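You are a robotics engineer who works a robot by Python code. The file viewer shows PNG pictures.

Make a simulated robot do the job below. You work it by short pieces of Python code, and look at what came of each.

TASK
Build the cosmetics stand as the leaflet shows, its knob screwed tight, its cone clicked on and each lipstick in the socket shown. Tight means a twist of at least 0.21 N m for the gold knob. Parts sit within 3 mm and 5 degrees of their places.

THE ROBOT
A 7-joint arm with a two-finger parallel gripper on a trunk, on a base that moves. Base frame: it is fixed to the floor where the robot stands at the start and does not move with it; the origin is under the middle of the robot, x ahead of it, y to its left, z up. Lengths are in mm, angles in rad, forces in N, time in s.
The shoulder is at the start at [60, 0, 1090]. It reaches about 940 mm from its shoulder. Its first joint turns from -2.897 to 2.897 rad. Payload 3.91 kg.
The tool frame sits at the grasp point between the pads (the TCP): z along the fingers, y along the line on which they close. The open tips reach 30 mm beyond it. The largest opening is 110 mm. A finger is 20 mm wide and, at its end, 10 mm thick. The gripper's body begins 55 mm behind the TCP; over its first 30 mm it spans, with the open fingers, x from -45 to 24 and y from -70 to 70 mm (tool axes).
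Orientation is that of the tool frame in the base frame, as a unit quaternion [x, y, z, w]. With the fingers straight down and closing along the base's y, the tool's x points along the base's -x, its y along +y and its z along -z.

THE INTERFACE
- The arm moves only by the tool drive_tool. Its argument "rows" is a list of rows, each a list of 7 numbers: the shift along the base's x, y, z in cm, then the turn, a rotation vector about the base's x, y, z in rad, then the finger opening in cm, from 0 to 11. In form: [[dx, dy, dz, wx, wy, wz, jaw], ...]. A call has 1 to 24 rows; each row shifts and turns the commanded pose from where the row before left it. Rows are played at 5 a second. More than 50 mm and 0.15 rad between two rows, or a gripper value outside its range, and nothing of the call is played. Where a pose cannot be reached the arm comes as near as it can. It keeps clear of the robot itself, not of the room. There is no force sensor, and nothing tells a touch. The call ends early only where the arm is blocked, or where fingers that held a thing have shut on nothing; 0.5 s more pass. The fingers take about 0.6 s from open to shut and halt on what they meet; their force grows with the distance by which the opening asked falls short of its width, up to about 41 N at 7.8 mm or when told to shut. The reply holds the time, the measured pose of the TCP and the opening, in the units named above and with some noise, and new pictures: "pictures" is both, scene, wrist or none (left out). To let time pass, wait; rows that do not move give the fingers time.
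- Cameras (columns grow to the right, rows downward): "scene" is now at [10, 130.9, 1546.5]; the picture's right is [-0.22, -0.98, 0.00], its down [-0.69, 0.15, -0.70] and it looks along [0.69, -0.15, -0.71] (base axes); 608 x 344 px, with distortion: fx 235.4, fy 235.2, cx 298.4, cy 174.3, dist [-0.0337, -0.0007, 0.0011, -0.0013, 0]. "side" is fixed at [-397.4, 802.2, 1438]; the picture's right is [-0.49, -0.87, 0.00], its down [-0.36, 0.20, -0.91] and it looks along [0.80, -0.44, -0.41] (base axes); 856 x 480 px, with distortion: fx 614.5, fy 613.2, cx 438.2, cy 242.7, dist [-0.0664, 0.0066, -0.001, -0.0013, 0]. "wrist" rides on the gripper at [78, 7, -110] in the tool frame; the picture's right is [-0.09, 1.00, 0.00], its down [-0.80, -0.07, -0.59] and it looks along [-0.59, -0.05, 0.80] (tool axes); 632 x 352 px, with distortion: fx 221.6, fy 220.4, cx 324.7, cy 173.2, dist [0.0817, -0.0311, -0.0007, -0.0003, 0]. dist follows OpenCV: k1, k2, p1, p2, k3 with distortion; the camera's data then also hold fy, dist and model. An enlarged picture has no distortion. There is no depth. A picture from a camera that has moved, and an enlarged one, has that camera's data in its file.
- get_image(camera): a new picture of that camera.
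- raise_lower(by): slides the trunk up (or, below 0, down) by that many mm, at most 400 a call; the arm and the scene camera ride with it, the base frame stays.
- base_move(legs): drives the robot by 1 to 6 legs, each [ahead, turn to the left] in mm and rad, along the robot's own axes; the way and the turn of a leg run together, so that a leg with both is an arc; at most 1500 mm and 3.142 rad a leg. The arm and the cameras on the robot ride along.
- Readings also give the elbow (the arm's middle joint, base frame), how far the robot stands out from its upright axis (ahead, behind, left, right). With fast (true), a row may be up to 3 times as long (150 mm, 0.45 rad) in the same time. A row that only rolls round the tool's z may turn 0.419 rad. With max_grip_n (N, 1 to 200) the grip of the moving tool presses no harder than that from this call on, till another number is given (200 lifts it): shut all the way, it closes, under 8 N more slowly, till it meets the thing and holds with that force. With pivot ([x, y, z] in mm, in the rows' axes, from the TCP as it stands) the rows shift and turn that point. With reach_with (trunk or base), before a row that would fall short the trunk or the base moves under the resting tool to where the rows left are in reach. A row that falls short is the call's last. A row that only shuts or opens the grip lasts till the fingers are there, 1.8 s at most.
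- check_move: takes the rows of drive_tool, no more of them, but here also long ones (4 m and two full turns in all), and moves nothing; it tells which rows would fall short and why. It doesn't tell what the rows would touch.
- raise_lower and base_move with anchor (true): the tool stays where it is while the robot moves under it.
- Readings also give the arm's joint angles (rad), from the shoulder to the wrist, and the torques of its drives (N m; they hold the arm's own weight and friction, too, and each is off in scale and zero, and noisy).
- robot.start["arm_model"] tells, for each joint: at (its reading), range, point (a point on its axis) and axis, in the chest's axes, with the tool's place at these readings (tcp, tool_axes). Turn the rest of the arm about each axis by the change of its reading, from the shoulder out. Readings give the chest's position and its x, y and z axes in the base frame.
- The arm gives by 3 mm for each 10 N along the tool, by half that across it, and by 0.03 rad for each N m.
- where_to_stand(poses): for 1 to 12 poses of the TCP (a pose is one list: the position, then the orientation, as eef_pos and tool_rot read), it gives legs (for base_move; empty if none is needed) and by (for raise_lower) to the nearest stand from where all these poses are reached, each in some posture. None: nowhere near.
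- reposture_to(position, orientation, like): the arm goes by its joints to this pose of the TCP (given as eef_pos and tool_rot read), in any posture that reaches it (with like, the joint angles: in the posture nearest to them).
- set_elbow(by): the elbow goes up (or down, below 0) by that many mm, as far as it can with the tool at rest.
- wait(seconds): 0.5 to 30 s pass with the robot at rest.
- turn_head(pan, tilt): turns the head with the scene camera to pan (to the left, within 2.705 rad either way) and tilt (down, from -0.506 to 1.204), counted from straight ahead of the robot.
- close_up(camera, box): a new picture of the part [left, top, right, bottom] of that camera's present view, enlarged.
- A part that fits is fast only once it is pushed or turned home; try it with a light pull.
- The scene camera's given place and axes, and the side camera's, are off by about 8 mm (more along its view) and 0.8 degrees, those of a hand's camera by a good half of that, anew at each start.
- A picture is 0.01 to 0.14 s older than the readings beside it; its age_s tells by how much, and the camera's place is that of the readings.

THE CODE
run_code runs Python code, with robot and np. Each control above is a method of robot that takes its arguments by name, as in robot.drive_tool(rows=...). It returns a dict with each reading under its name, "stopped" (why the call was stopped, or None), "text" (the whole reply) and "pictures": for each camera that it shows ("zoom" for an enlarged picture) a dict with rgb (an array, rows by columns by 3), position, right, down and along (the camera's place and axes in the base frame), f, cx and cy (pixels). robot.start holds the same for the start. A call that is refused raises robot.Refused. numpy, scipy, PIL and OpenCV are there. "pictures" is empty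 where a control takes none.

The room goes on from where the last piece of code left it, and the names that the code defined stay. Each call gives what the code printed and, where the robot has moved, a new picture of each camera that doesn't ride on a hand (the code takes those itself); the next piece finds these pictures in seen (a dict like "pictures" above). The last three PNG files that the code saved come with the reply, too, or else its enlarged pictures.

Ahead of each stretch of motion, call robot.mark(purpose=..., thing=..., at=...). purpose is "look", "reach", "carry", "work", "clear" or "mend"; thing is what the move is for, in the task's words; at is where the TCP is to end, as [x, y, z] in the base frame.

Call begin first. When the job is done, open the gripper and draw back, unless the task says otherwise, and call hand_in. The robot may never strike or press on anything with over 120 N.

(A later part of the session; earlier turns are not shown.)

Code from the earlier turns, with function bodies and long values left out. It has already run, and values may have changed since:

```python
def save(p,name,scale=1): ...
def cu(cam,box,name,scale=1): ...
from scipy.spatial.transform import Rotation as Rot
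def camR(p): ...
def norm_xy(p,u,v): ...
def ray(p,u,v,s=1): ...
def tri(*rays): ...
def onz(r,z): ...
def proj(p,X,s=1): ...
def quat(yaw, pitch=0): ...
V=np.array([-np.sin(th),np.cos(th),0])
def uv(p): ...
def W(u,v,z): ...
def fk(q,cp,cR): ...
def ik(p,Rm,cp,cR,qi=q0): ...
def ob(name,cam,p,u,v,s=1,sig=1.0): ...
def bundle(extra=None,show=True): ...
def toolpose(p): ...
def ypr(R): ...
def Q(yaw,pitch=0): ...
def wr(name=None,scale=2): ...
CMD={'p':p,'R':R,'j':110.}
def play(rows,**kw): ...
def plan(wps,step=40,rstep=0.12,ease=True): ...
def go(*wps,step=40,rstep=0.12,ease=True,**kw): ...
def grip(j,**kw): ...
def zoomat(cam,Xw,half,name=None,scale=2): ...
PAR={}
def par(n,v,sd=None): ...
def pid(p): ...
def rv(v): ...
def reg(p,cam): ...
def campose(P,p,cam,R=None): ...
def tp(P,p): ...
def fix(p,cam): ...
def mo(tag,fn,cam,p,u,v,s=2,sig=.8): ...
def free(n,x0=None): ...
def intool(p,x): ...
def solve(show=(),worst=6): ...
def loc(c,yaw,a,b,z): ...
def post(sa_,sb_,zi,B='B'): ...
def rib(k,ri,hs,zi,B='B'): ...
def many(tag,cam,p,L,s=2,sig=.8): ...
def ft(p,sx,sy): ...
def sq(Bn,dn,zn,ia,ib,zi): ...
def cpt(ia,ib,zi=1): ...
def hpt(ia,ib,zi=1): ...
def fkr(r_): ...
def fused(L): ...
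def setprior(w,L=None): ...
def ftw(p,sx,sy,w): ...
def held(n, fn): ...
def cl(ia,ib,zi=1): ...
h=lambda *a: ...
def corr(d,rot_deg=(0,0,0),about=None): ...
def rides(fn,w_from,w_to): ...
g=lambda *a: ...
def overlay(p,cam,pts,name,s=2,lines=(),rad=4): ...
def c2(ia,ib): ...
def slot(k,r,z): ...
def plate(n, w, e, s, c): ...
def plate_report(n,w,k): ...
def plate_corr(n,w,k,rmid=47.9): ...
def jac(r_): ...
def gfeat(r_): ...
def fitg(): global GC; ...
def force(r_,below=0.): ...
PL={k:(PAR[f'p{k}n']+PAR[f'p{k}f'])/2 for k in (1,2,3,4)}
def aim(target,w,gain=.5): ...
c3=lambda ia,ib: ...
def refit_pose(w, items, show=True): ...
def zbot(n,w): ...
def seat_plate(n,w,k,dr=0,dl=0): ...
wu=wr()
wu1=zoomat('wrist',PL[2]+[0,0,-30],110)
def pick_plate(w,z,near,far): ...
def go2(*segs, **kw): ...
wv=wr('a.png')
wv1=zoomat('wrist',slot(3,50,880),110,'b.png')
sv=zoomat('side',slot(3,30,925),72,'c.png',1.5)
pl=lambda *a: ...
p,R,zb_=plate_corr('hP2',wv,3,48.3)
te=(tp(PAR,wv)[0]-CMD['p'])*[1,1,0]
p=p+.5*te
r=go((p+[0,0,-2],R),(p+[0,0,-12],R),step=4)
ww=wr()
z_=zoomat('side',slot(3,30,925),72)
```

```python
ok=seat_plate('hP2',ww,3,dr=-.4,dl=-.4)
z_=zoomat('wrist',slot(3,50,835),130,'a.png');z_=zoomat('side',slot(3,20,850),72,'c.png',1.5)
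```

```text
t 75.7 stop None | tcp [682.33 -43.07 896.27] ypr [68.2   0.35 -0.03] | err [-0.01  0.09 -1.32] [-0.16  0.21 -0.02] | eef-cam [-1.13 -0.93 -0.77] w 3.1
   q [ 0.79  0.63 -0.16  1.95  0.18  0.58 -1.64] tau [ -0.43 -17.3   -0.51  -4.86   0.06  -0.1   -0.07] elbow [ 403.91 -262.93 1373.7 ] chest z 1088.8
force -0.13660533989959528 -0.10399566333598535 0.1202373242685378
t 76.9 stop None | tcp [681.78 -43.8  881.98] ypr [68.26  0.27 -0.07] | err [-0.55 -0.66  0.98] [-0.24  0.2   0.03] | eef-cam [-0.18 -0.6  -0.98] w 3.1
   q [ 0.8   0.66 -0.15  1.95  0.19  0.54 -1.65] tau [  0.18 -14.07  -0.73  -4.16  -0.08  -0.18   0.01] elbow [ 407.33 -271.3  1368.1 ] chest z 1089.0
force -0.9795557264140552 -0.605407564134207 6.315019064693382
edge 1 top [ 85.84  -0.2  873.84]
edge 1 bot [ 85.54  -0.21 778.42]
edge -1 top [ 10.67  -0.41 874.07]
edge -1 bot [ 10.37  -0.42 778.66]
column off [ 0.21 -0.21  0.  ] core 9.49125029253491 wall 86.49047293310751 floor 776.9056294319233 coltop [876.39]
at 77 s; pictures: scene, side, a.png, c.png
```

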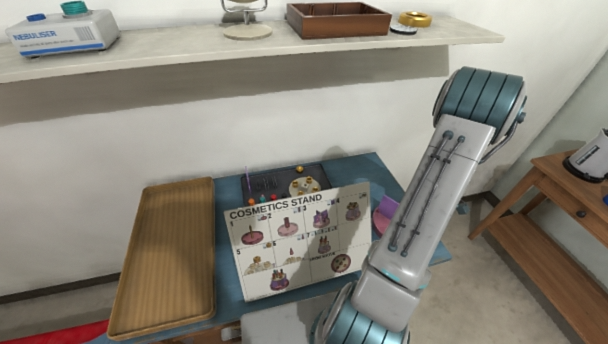

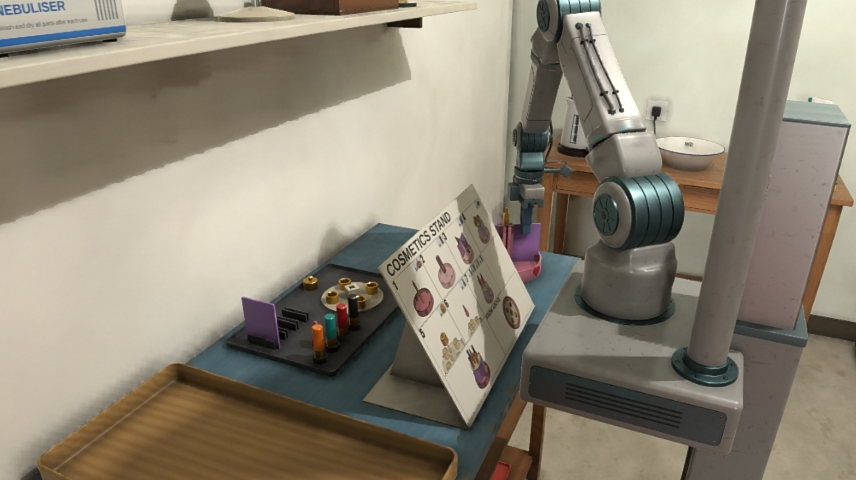

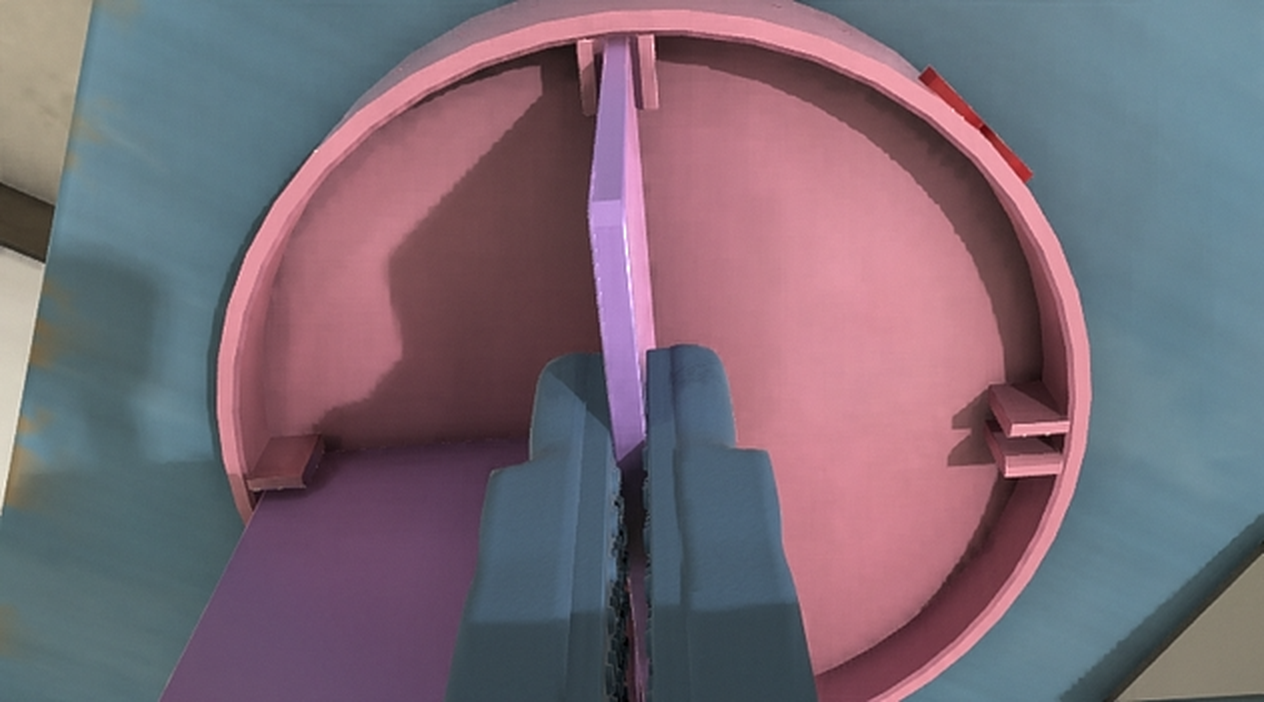

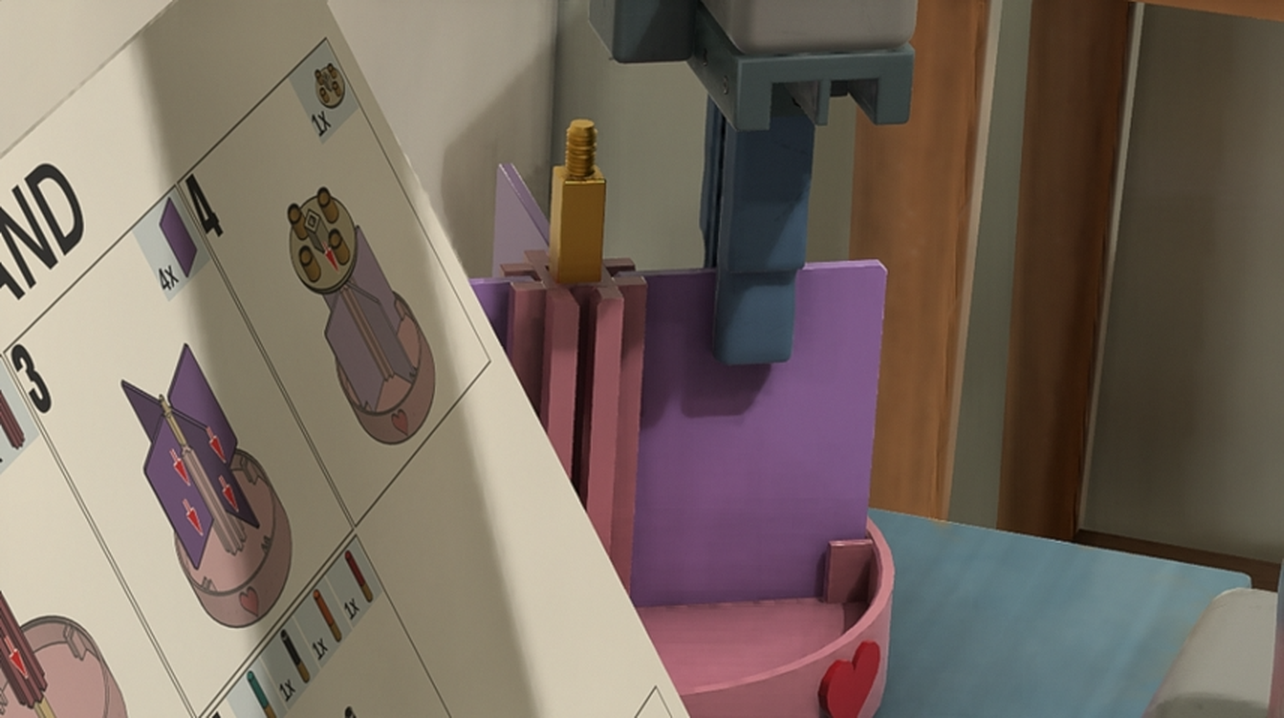

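```python
robot.mark(purpose='clear',thing='purple divider',at=[float(a) for a in slot(3,48,950)])
r=grip(22)
p=CMD['p'].copy()
r=go((p+[0,0,70],None),step=32)
robot.mark(purpose='reach',thing='purple divider',at=[float(a) for a in PL[1]+[0,0,6]])
r=go((W(540,-442,975),Q(66)),(W(650,-375,985),Q(60)),(W(755,-260,985),Q(52)),(W(858,-10,942),Q(40)),(np.r_[PL[1][:2],904]-3*V,Q(37.7,.2)),step=44)
wx=wr();setprior(wx)
wx1=zoomat('wrist',PL[1]+[0,0,-30],110);overlay(wx1,'wrist',[PAR[f'p{k}{e}'] for k in (1,) for e in 'nf'],'b.png')
z_=zoomat('scene',slot(0,0,830),51,'c.png',2)
```

```text
t 77.5 stop None | tcp [681.09 -44.7  880.35] ypr [68.25  0.17 -0.11] | err [-1.24 -1.56 -0.65] [-0.35  0.2   0.03] | eef-cam [ 0.51  0.1  -1.05] w 22.1
   q [ 0.8   0.67 -0.15  1.95  0.19  0.54 -1.65] tau [  0.82 -17.09  -0.06  -4.43   0.12  -0.14  -0.1 ] elbow [ 406.6 -271.1 1366.8] chest z 1088.7
t 78.7 stop None | tcp [682.63 -44.07 949.42] ypr [68.16  0.21 -0.22] | err [ 0.3  -0.93 -1.58] [-0.36  0.08 -0.06] | eef-cam [-1.63 -1.43 -0.02] w 22.1
   q [ 0.77  0.53 -0.18  1.93  0.15  0.69 -1.61] tau [ -0.4  -15.22  -0.21  -6.19   0.01   0.05  -0.11] elbow [ 386.12 -239.53 1400.1 ] chest z 1088.8
t 82.9 stop None | tcp [645.78 603.37 902.77] ypr [37.77  0.13  0.01] | err [ 1.01 -0.77 -1.23] [-0.04  0.06  0.07] | eef-cam [1.12 0.63 0.73] w 22.1
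   q [-0.38  1.02 -0.24  1.12  0.24  1.02  0.09] tau [  0.53 -22.75  -0.97  -6.47  -0.04   0.07  -0.05] elbow [ 565.63   34.7  1256.4 ] chest z 1091.5
at 83 s; pictures: scene, side, b.png, c.png
```

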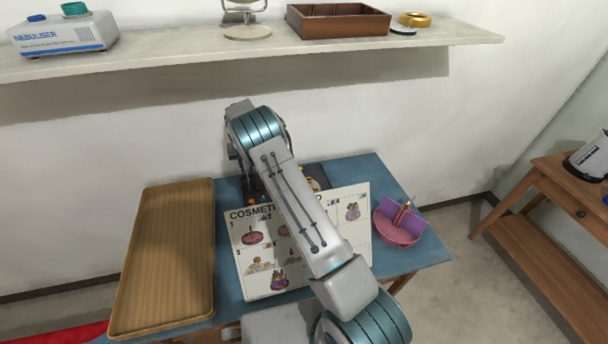

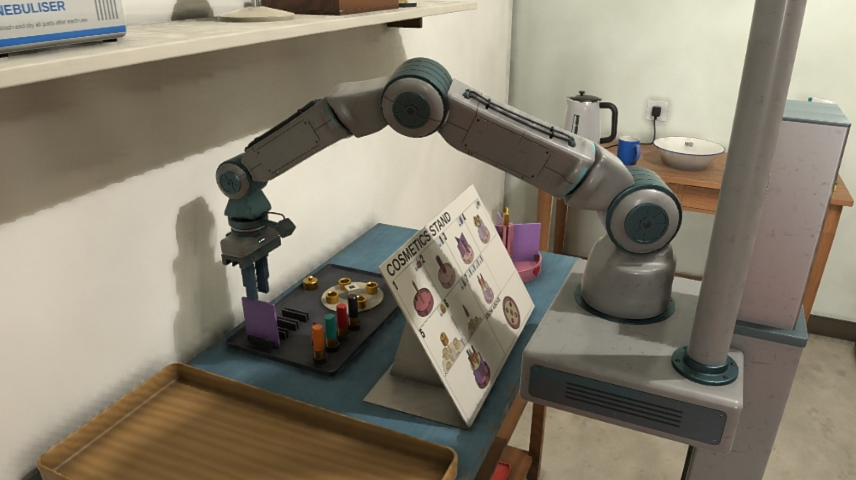

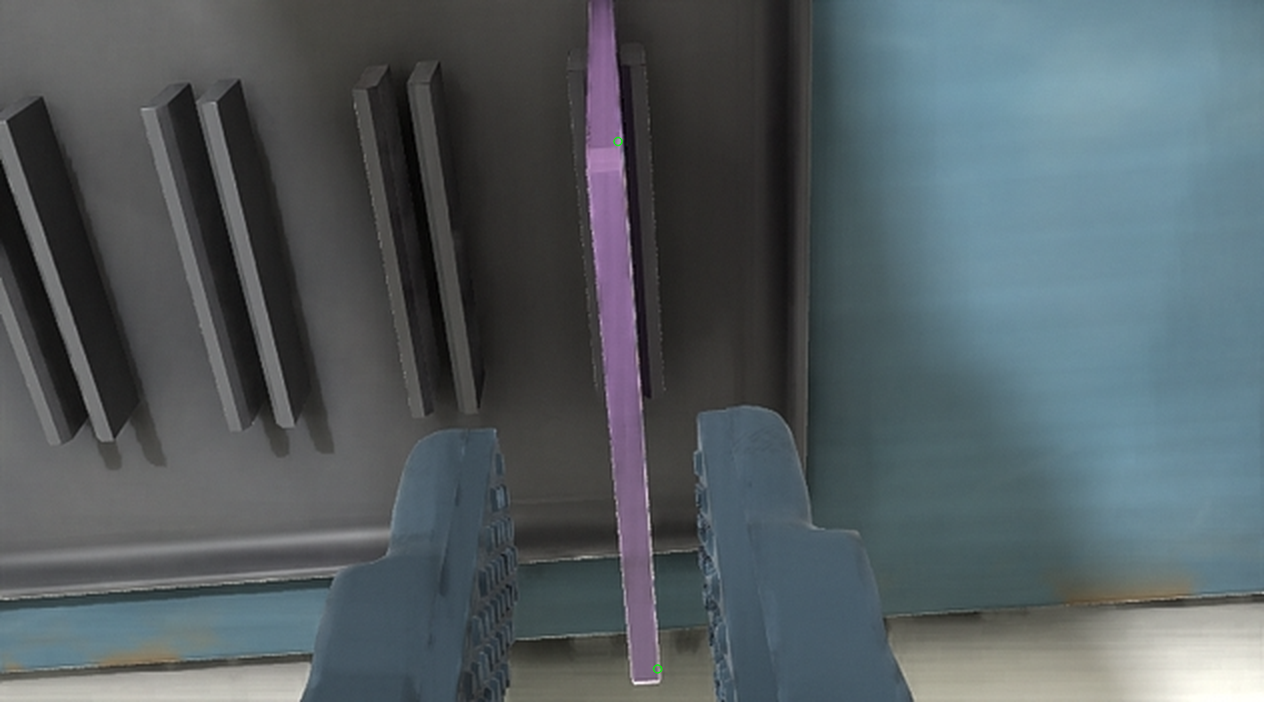

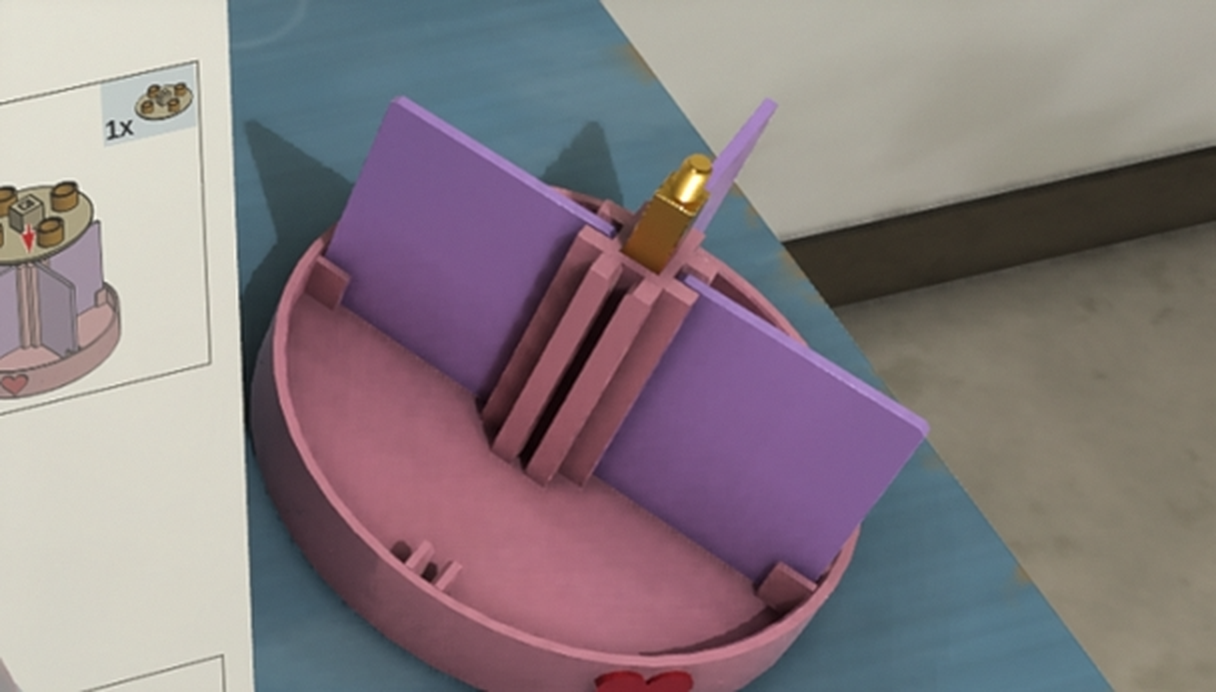

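```python
pick_plate(wx,wx1,(605,158),(646,683))
robot.mark(purpose='carry',thing='purple divider',at=[float(a) for a in slot(2,48,883)])
p=CMD['p'].copy()
r=go((p+[0,0,32],None),step=12)
r=go((W(868,40,950),Q(35)),(W(790,-215,1012),Q(12)),(W(640,-385,1038),Q(-12)),(slot(2,54,1032),Q(-22)),(slot(2,48.5,990),Q(-22,.2)),step=45,rstep=.13)
wy=wr('a.png');setprior(wy)
wy1=zoomat('wrist',slot(2,50,880),110,'b.png')
sy=zoomat('side',slot(2,30,925),72,'c.png',1.5)
```

```text
plate [645.59 606.53 862.8 ] 37.421425243557536 74.06366128264968
t 83.8 stop None | tcp [646.1  606.92 869.26] ypr [37.71  0.06  0.2 ] | err [ 1.54  0.03 -0.49] [0.07 0.23 0.29] | eef-cam [-0.6  -1.72 -1.16] w 22.1
   q [-0.38  1.08 -0.23  1.11  0.24  0.98  0.1 ] tau [  0.42 -23.05  -0.61  -6.69   0.06  -0.11  -0.09] elbow [ 574.18   34.52 1236.3 ] chest z 1091.5
t 84.7 stop None | tcp [645.42 606.72 868.3 ] ypr [37.47  0.08  0.1 ] | err [ 0.86 -0.18 -1.45] [0.   0.15 0.05] | eef-cam [-0.42 -1.42 -0.6 ] w 3.5
   q [-0.38  1.08 -0.23  1.11  0.24  0.98  0.1 ] tau [  0.75 -22.38  -0.5   -7.28  -0.06   0.02  -0.14] elbow [ 575.96   36.43 1237.  ] chest z 1091.5
[-0.39  0.1   0.37]
plate in tool [-0.28 -0.14  4.36]
t 85.9 stop None | tcp [644.58 607.08 900.48] ypr [37.42  0.14  0.07] | err [ 0.02  0.19 -1.26] [ 0.02  0.09 -0.  ] | eef-cam [ 0.92 -0.28  0.02] w 2.9
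   q [-0.38  1.03 -0.23  1.11  0.24  1.03  0.11] tau [  0.03 -23.17  -0.7   -6.8    0.01   0.07  -0.03] elbow [ 564.94   35.12 1256.6 ] chest z 1091.5
t 90.0 stop None | tcp [653.78  18.48 987.71] ypr [-21.99   0.25   0.17] | err [-1.42 -0.19 -2.29] [ 0.14 -0.11  0.01] | eef-cam [ 0.02 -0.78 -1.31] w 2.9
   q [ 0.29  0.43 -0.61  2.05  0.36  0.76 -0.12] tau [  0.51 -12.9   -1.27  -5.69   0.05  -0.03  -0.09] elbow [ 407.2  -153.98 1421.6 ] chest z 1088.9
at 90 s; pictures: scene, side, a.png, b.png, c.png
```

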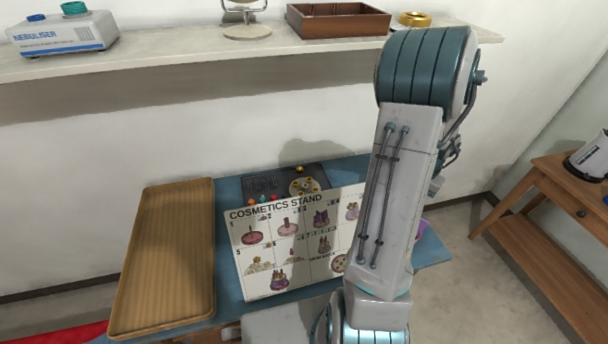

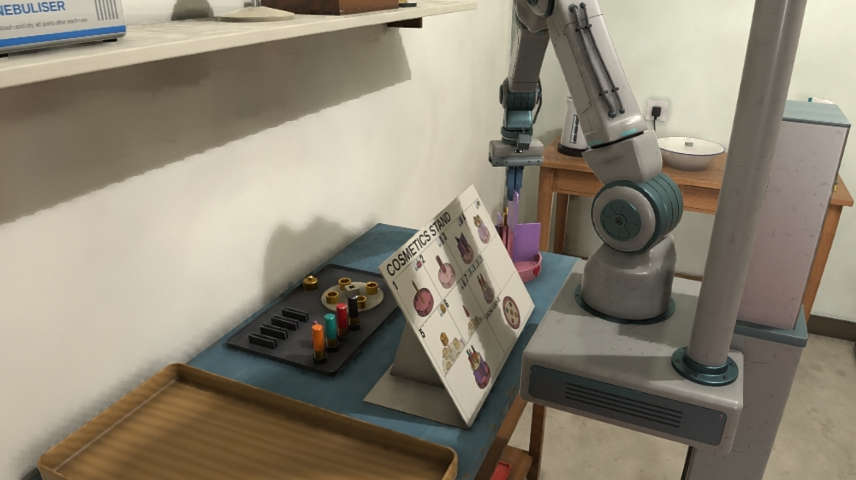

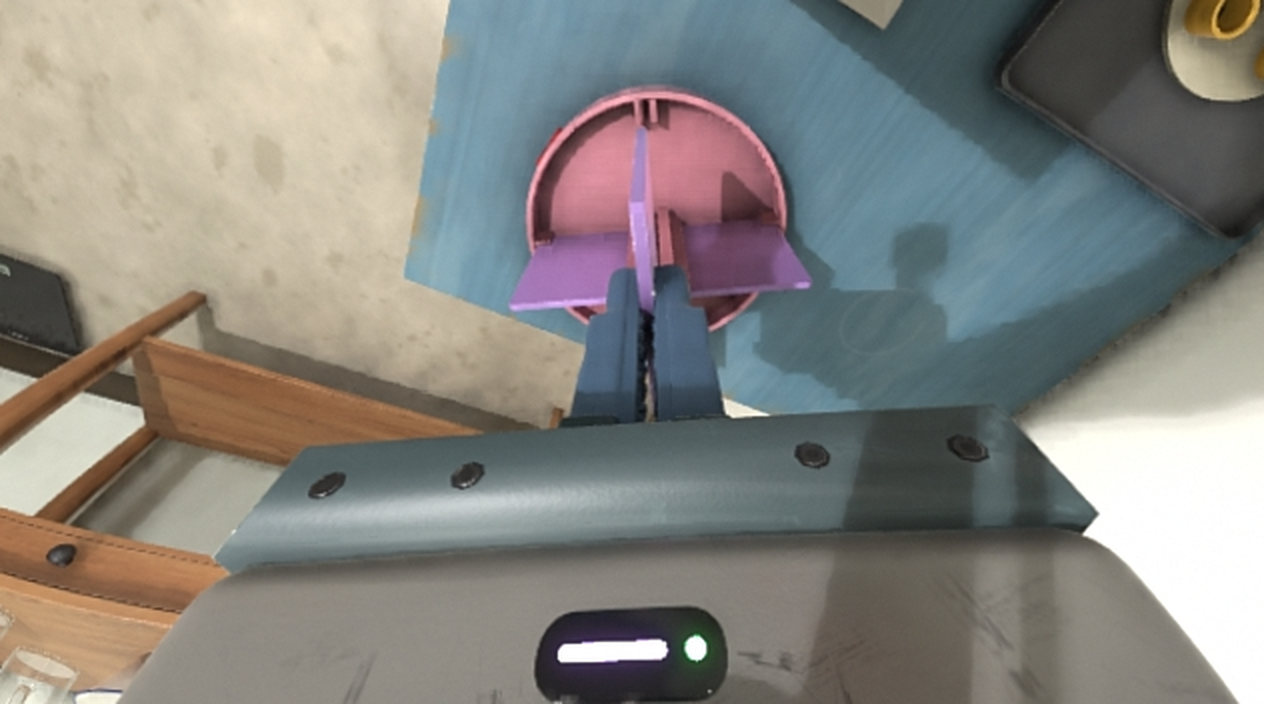

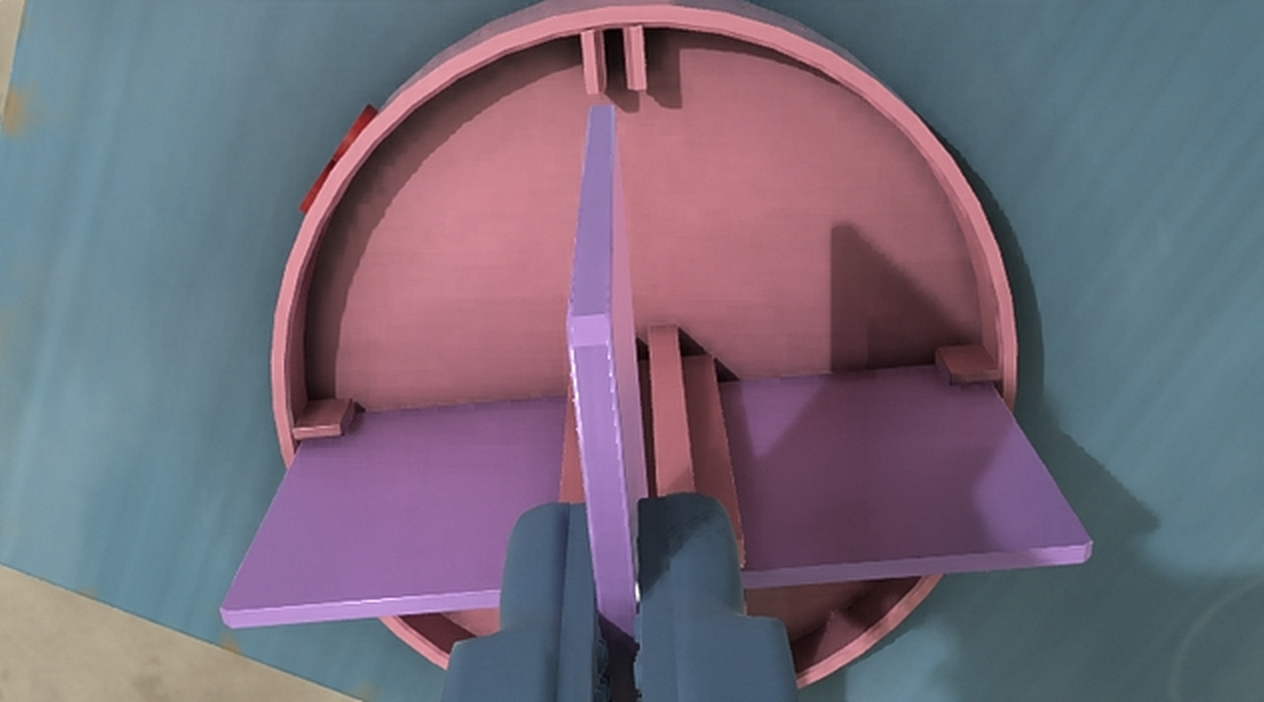

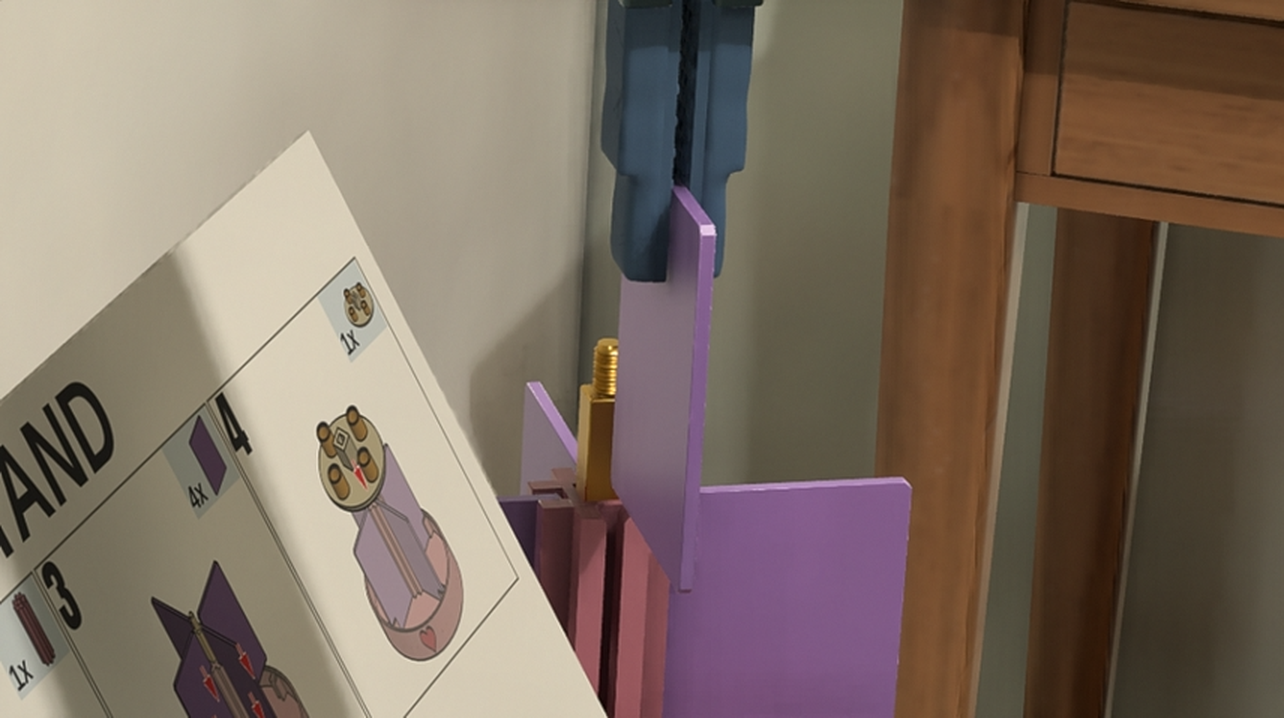

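```python
par('hP1',[0,0,5,0,0,0],[2,.4,1,.3,.5,.3]);pl=lambda *a:plate('hP1',wy,*a)
many('wy1_','wrist',wy1,[(pl(1,-1,2),590,107),(pl(1,1,2),614,106),(pl(1,-1,1),568,316),(pl(1,1,1),608,314),(pl(1,0,0),588,346),(rib(2,2,3,1),581,31),(rib(2,1,3,1),586,94),(rib(2,2,-3,1),643,26),(rib(2,1,-3,1),646,89),(rib(1,1,3,0),935,347),(rib(3,1,-3,0),352,398),(rib(3,1,-3,1),340,423)])
many('sy_','side',sy,[(pl(1,0,.5),708,230),(pl(1,0,2),686,590),(pl(-1,1,2),612,486),(post(0,0,3),608,342),(post(-1,1,2),589,400)],1.5)
solve(('B','Pd','hP1'),4);plate_report('hP1',wy,2)
p,R,zb_=plate_corr('hP1',wy,2,48.3)
te=(tp(PAR,wy)[0]-CMD['p'])*[1,1,0];print(te)
assert np.linalg.norm(p-CMD['p'])<4
p=p+.5*te;R=Rot.concatenate([R,CMD['R']]).mean([.7,.3])
r=go((p+[0,0,-2],R),(p+[0,0,-12],R),step=4);print(force(r,100))
wz=wr();setprior(wz);plate_report('hP1',wz,2)
z_=zoomat('wrist',slot(2,50,880),110);overlay(z_,'wrist',[f(PAR) for f in [rib(2,2,3,1),rib(2,2,-3,1),rib(2,1,3,1),rib(2,1,-3,1),rib(1,1,3,0),rib(3,1,-3,0)]],'a.png')
z_=zoomat('side',slot(2,30,925),72);overlay(z_,'side',[plate('hP1',wz,e,1,c)(PAR) for e in (1,-1) for c in (1,2)],'c.png',1.5);
```

```text
B [700.12   0.48 -22.02] sd [0.22 0.18 0.07]
Bz [776.87 794.26 905.27 919.38] sd [0.75 0.7  0.58 0.59]
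Bd [ 5.91 74.62 86.48  6.31  2.52] sd [0.02 0.12 0.14 0.03 0.1 ]
Pd [37.52 99.46  1.77  2.01] sd [0.11 0.27 0.04 0.05]
hP1 [ 0.93 -0.13  5.12 -0.02  0.21  0.1 ] sd [0.28 0.17 0.66 0.1  0.13 0.21]
rms 0.9417649251114817 [('sy_2', 'side', 4.9), ('wfR_0', 'wrist', 3.2), ('wfR_2', 'wrist', 2.7), ('knob', 'wrist', 2.5)]
edge 1 top [ 87.96   1.42 980.34]
edge 1 bot [ 88.09   1.04 884.89]
edge -1 top [ 12.92   1.49 980.23]
edge -1 bot [ 13.05   1.11 884.79]
column off [0.21 0.21 0.  ] core 9.491886867091054 wall 86.48339844340711 floor 776.8664335570006 coltop [876.39]
shift [2.53 0.58 0.  ] turn [-0.24  0.01  0.05]
[-1.49 -0.87 -0.  ]
t 91.4 stop None | tcp [657.22  18.26 977.28] ypr [-21.93   0.15   0.14] | err [ 0.24 -0.55 -0.72] [ 0.32 -0.01  0.03] | eef-cam [-0.82 -0.86 -0.78] w 2.9
   q [ 0.31  0.46 -0.59  2.05  0.38  0.73 -0.13] tau [ -0.23 -12.79  -1.06  -5.66   0.01  -0.05  -0.07] elbow [ 412.81 -159.62 1416.  ] chest z 1088.8
[-0.15  0.09  1.19]
edge 1 top [ 85.12   0.91 969.26]
edge 1 bot [ 85.23   0.58 873.81]
edge -1 top [ 10.08   0.93 969.17]
edge -1 bot [ 10.19   0.6  873.72]
column off [0.21 0.21 0.  ] core 9.491886867091054 wall 86.48339844340711 floor 776.8664335570006 coltop [876.39]
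at 91 s; pictures: scene, side, a.png, c.png
```

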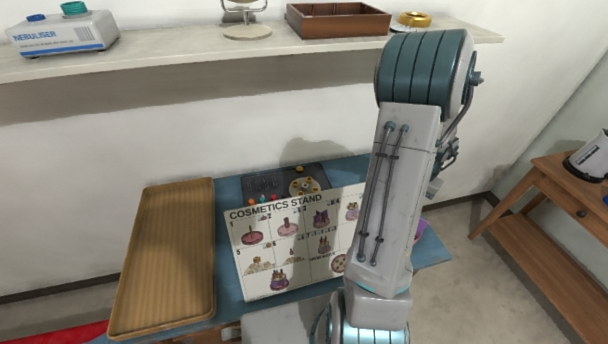

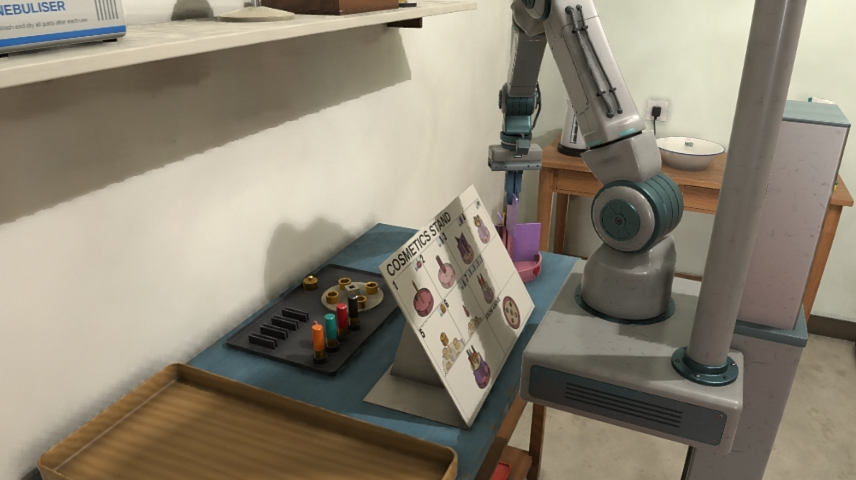

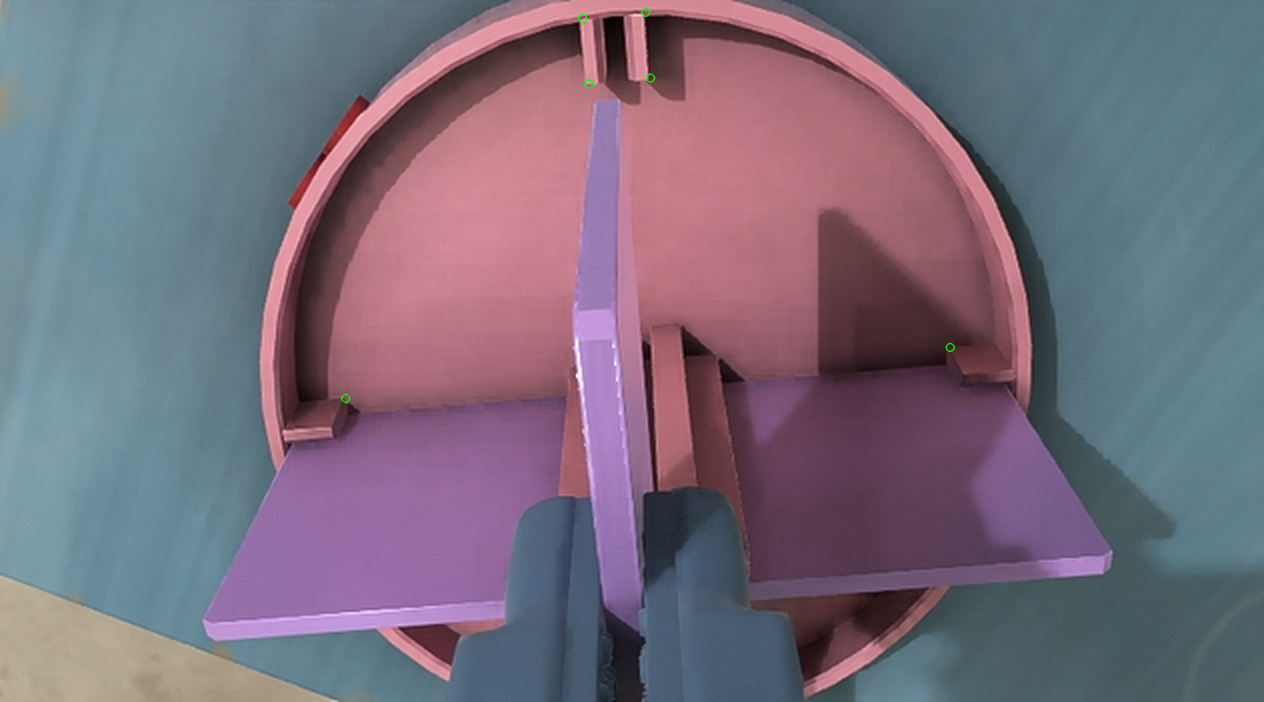

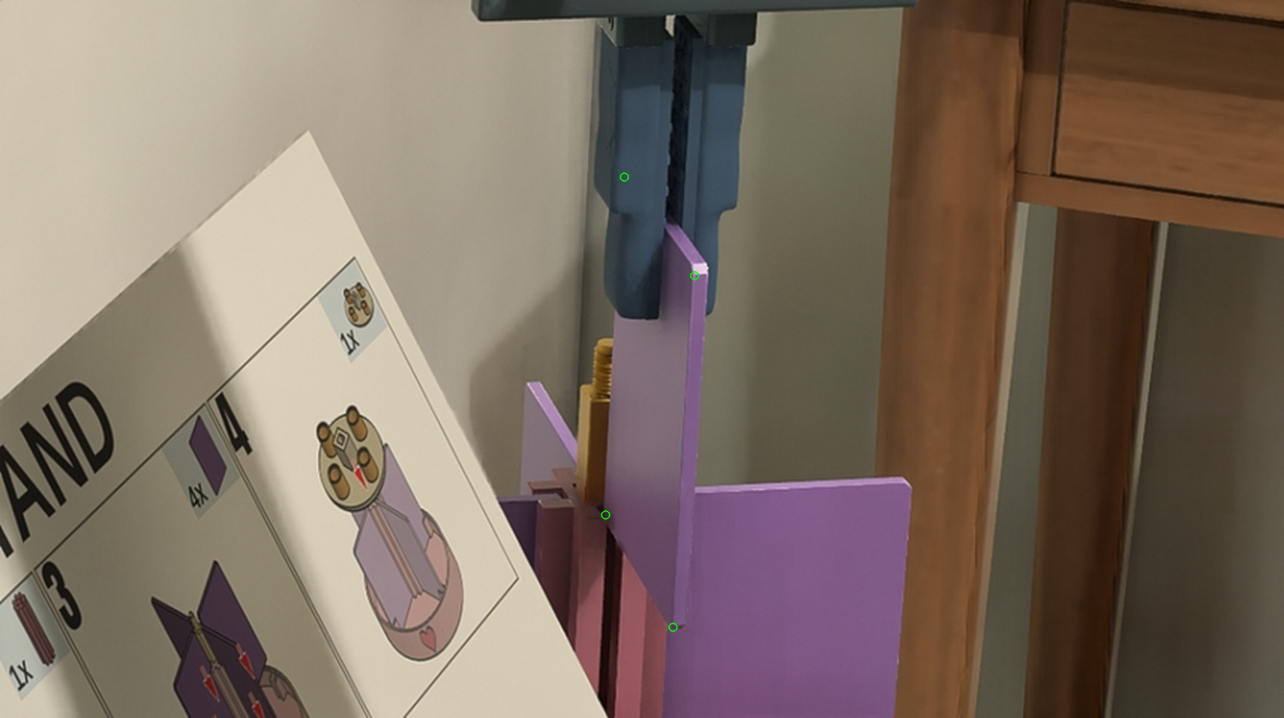

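```python
ok=seat_plate('hP1',wz,2,dr=.3,dl=-.1)
z_=zoomat('wrist',slot(2,50,835),130,'a.png');z_=zoomat('side',slot(2,20,850),72,'c.png',1.5)
sh2=zoomat('side',PAR['hub']+[20,30,0],72);sc2=zoomat('scene',PAR['hub']+[0,40,0],51)
overlay(sc2,'scene',[PAR[n] for n in ['hub','knob','sockA','sockB','sockC','red','black','teal','cone']],'b.png');
```

```text
t 93.7 stop None | tcp [656.79  17.55 895.77] ypr [-22.02   0.12  -0.04] | err [ 0.05 -1.46 -2.46] [ 0.16  0.08 -0.05] | eef-cam [ 0.31 -0.05 -0.17] w 2.9
   q [ 0.42  0.61 -0.46  2.08  0.51  0.56 -0.24] tau [  0.1  -14.87  -1.63  -5.09   0.02   0.02  -0.12] elbow [ 450.02 -195.08 1378.9 ] chest z 1088.8
force 0.07689971356545652 -0.18099335208787165 0.018748761233721163
t 95.0 stop None | tcp [657.5   18.08 880.51] ypr [-22.02   0.08  -0.04] | err [ 0.77 -0.96 -1.09] [ 0.18  0.12 -0.06] | eef-cam [-0.3   0.42 -0.91] w 2.9
   q [ 0.44  0.65 -0.43  2.08  0.53  0.52 -0.26] tau [  0.49 -15.51  -1.35  -4.28   0.14  -0.05  -0.12] elbow [ 454.51 -204.04 1371.6 ] chest z 1088.9
force 0.169122100092547 0.09527971226190458 1.151985147189488
edge 1 top [ 84.91   0.38 872.73]
edge 1 bot [ 85.28   0.42 777.28]
edge -1 top [  9.87   0.48 872.44]
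edge -1 bot [ 10.24   0.51 776.99]
column off [0.21 0.21 0.  ] core 9.491886867091054 wall 86.48339844340711 floor 776.8664335570006 coltop [876.39]
at 95 s; pictures: scene, side, a.png, c.png, b.png
```

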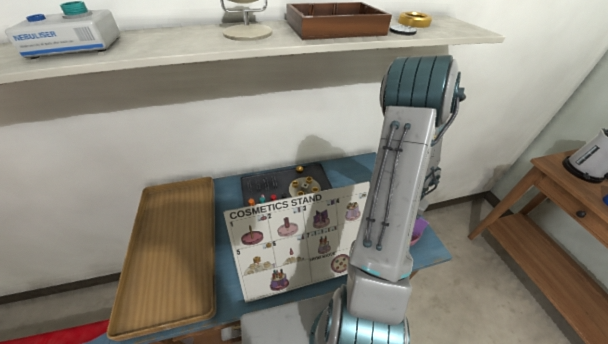

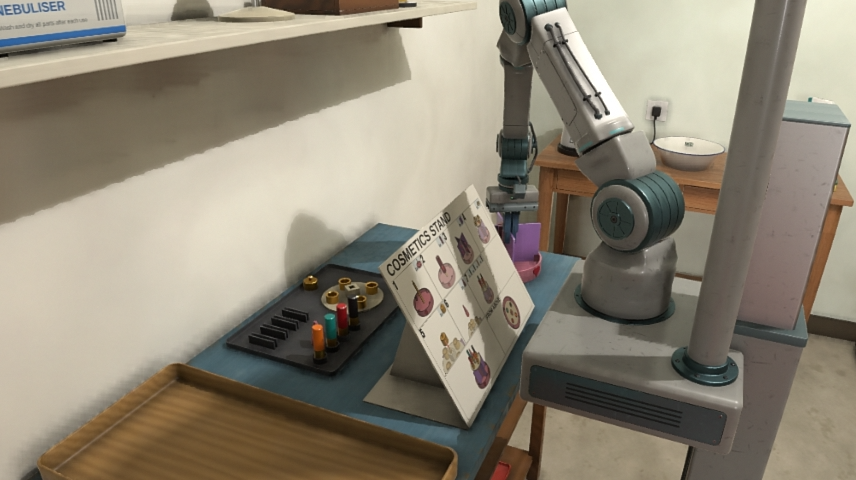

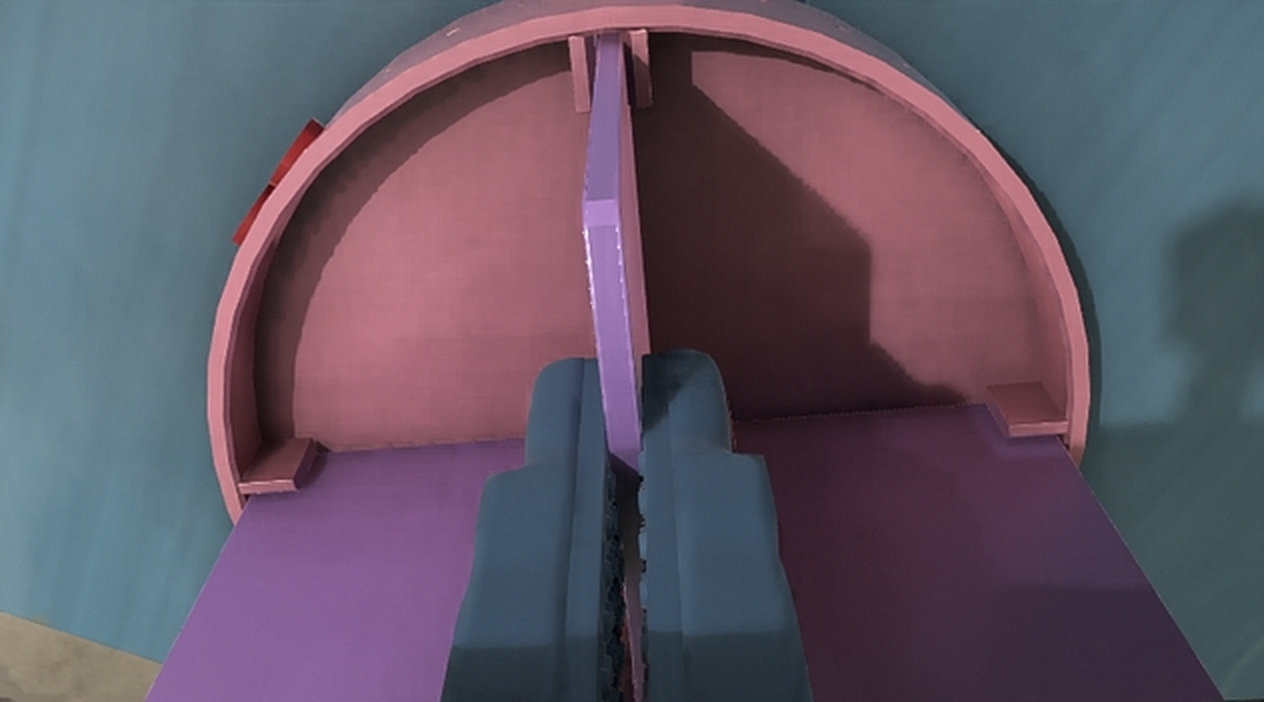

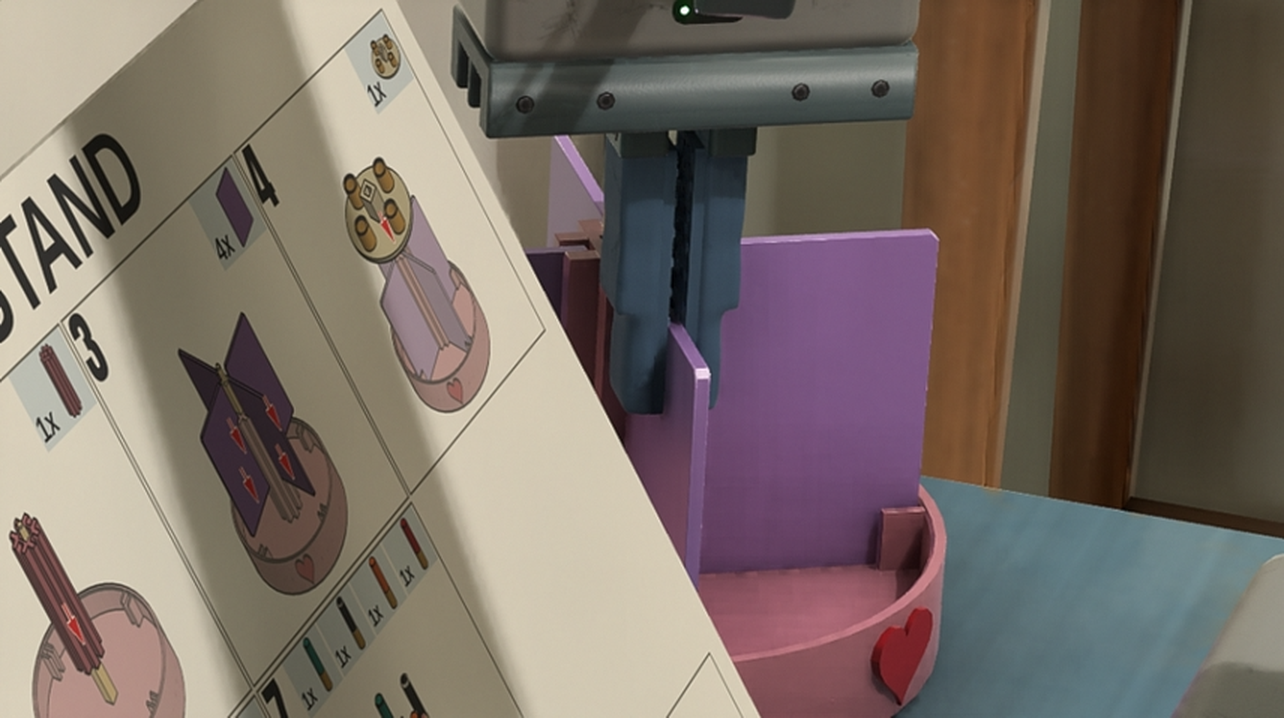

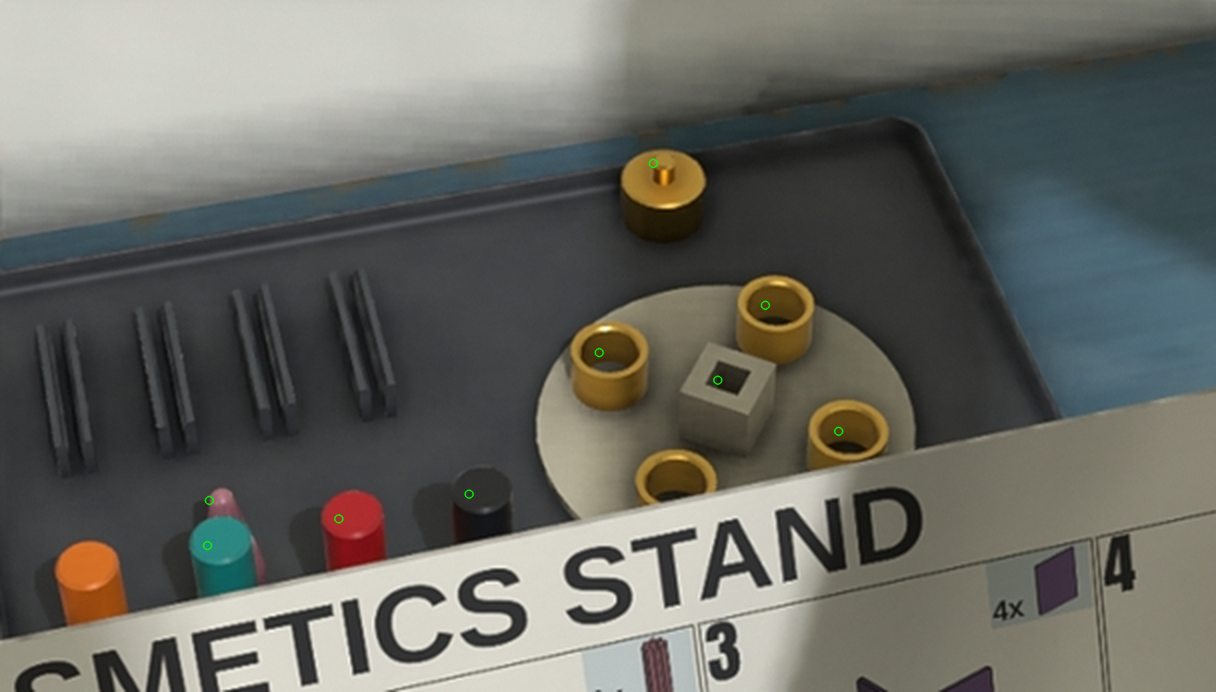

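```python
robot.mark(purpose='clear',thing='purple divider',at=[float(a) for a in slot(2,48,955)])
r=grip(22)
p=CMD['p'].copy()
r=go((p+[0,0,72],None,26),step=32)
H1=np.r_[PAR['H'][:2],PAR['Hz'][1]]-3.3*V;print(H1,PAR['H'],PAR['Hz'],PAR['Cz'])
robot.mark(purpose='reach',thing='top disc',at=[float(a) for a in H1+[0,0,10]])
r=go((W(560,-400,980),Q(-20),30),(W(650,-380,985),Q(-14),34),(W(755,-270,950),Q(-6)),(W(805,-170,880),Q(-1.5)),(H1+[0,0,42],Q(-.7,.2)))
wA=wr('a.png');setprior(wA)
wA1=zoomat('wrist',H1,70);overlay(wA1,'wrist',[H1],'b.png')
z_=zoomat('scene',slot(0,0,830),51,'c.png',2)
```

```text
t 95.5 stop None | tcp [655.58  19.08 880.26] ypr [-21.9    0.05   0.04] | err [-1.16  0.04 -1.34] [0.26 0.12 0.06] | eef-cam [ 1.32 -1.38 -1.06] w 22.1
   q [ 0.44  0.65 -0.43  2.08  0.54  0.52 -0.26] tau [  0.8  -15.77  -1.04  -4.04   0.04   0.02  -0.09] elbow [ 454.72 -201.52 1368.6 ] chest z 1088.8
t 96.7 stop None | tcp [657.51  16.85 951.51] ypr [-21.91   0.22  -0.07] | err [ 0.77 -2.19 -2.09] [ 0.09 -0.    0.05] | eef-cam [-0.31  1.55  1.89] w 25.1
   q [ 0.35  0.5  -0.55  2.07  0.41  0.68 -0.15] tau [ -0.43 -13.4   -1.08  -5.6   -0.11   0.13  -0.02] elbow [ 425.35 -169.88 1408.  ] chest z 1088.8
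[730.16 385.43 794.35] [728.1  388.01  -0.75] [770.39 794.35 788.3 ] [764.88 864.63]
t 99.9 stop None | tcp [730.25 385.31 832.59] ypr [-0.85  0.19 -0.23] | err [ 0.08 -0.12 -3.76] [-0.23  0.01 -0.15] | eef-cam [ 0.25 -0.71  1.01] w 33.2
   q [-0.14  0.97 -0.36  1.52  0.45  0.73  0.23] tau [ -0.2  -20.53  -1.32  -5.58   0.06  -0.05  -0.06] elbow [ 571.37  -50.75 1275.6 ] chest z 1088.5
at 100 s; pictures: scene, side, a.png, b.png, c.png
```

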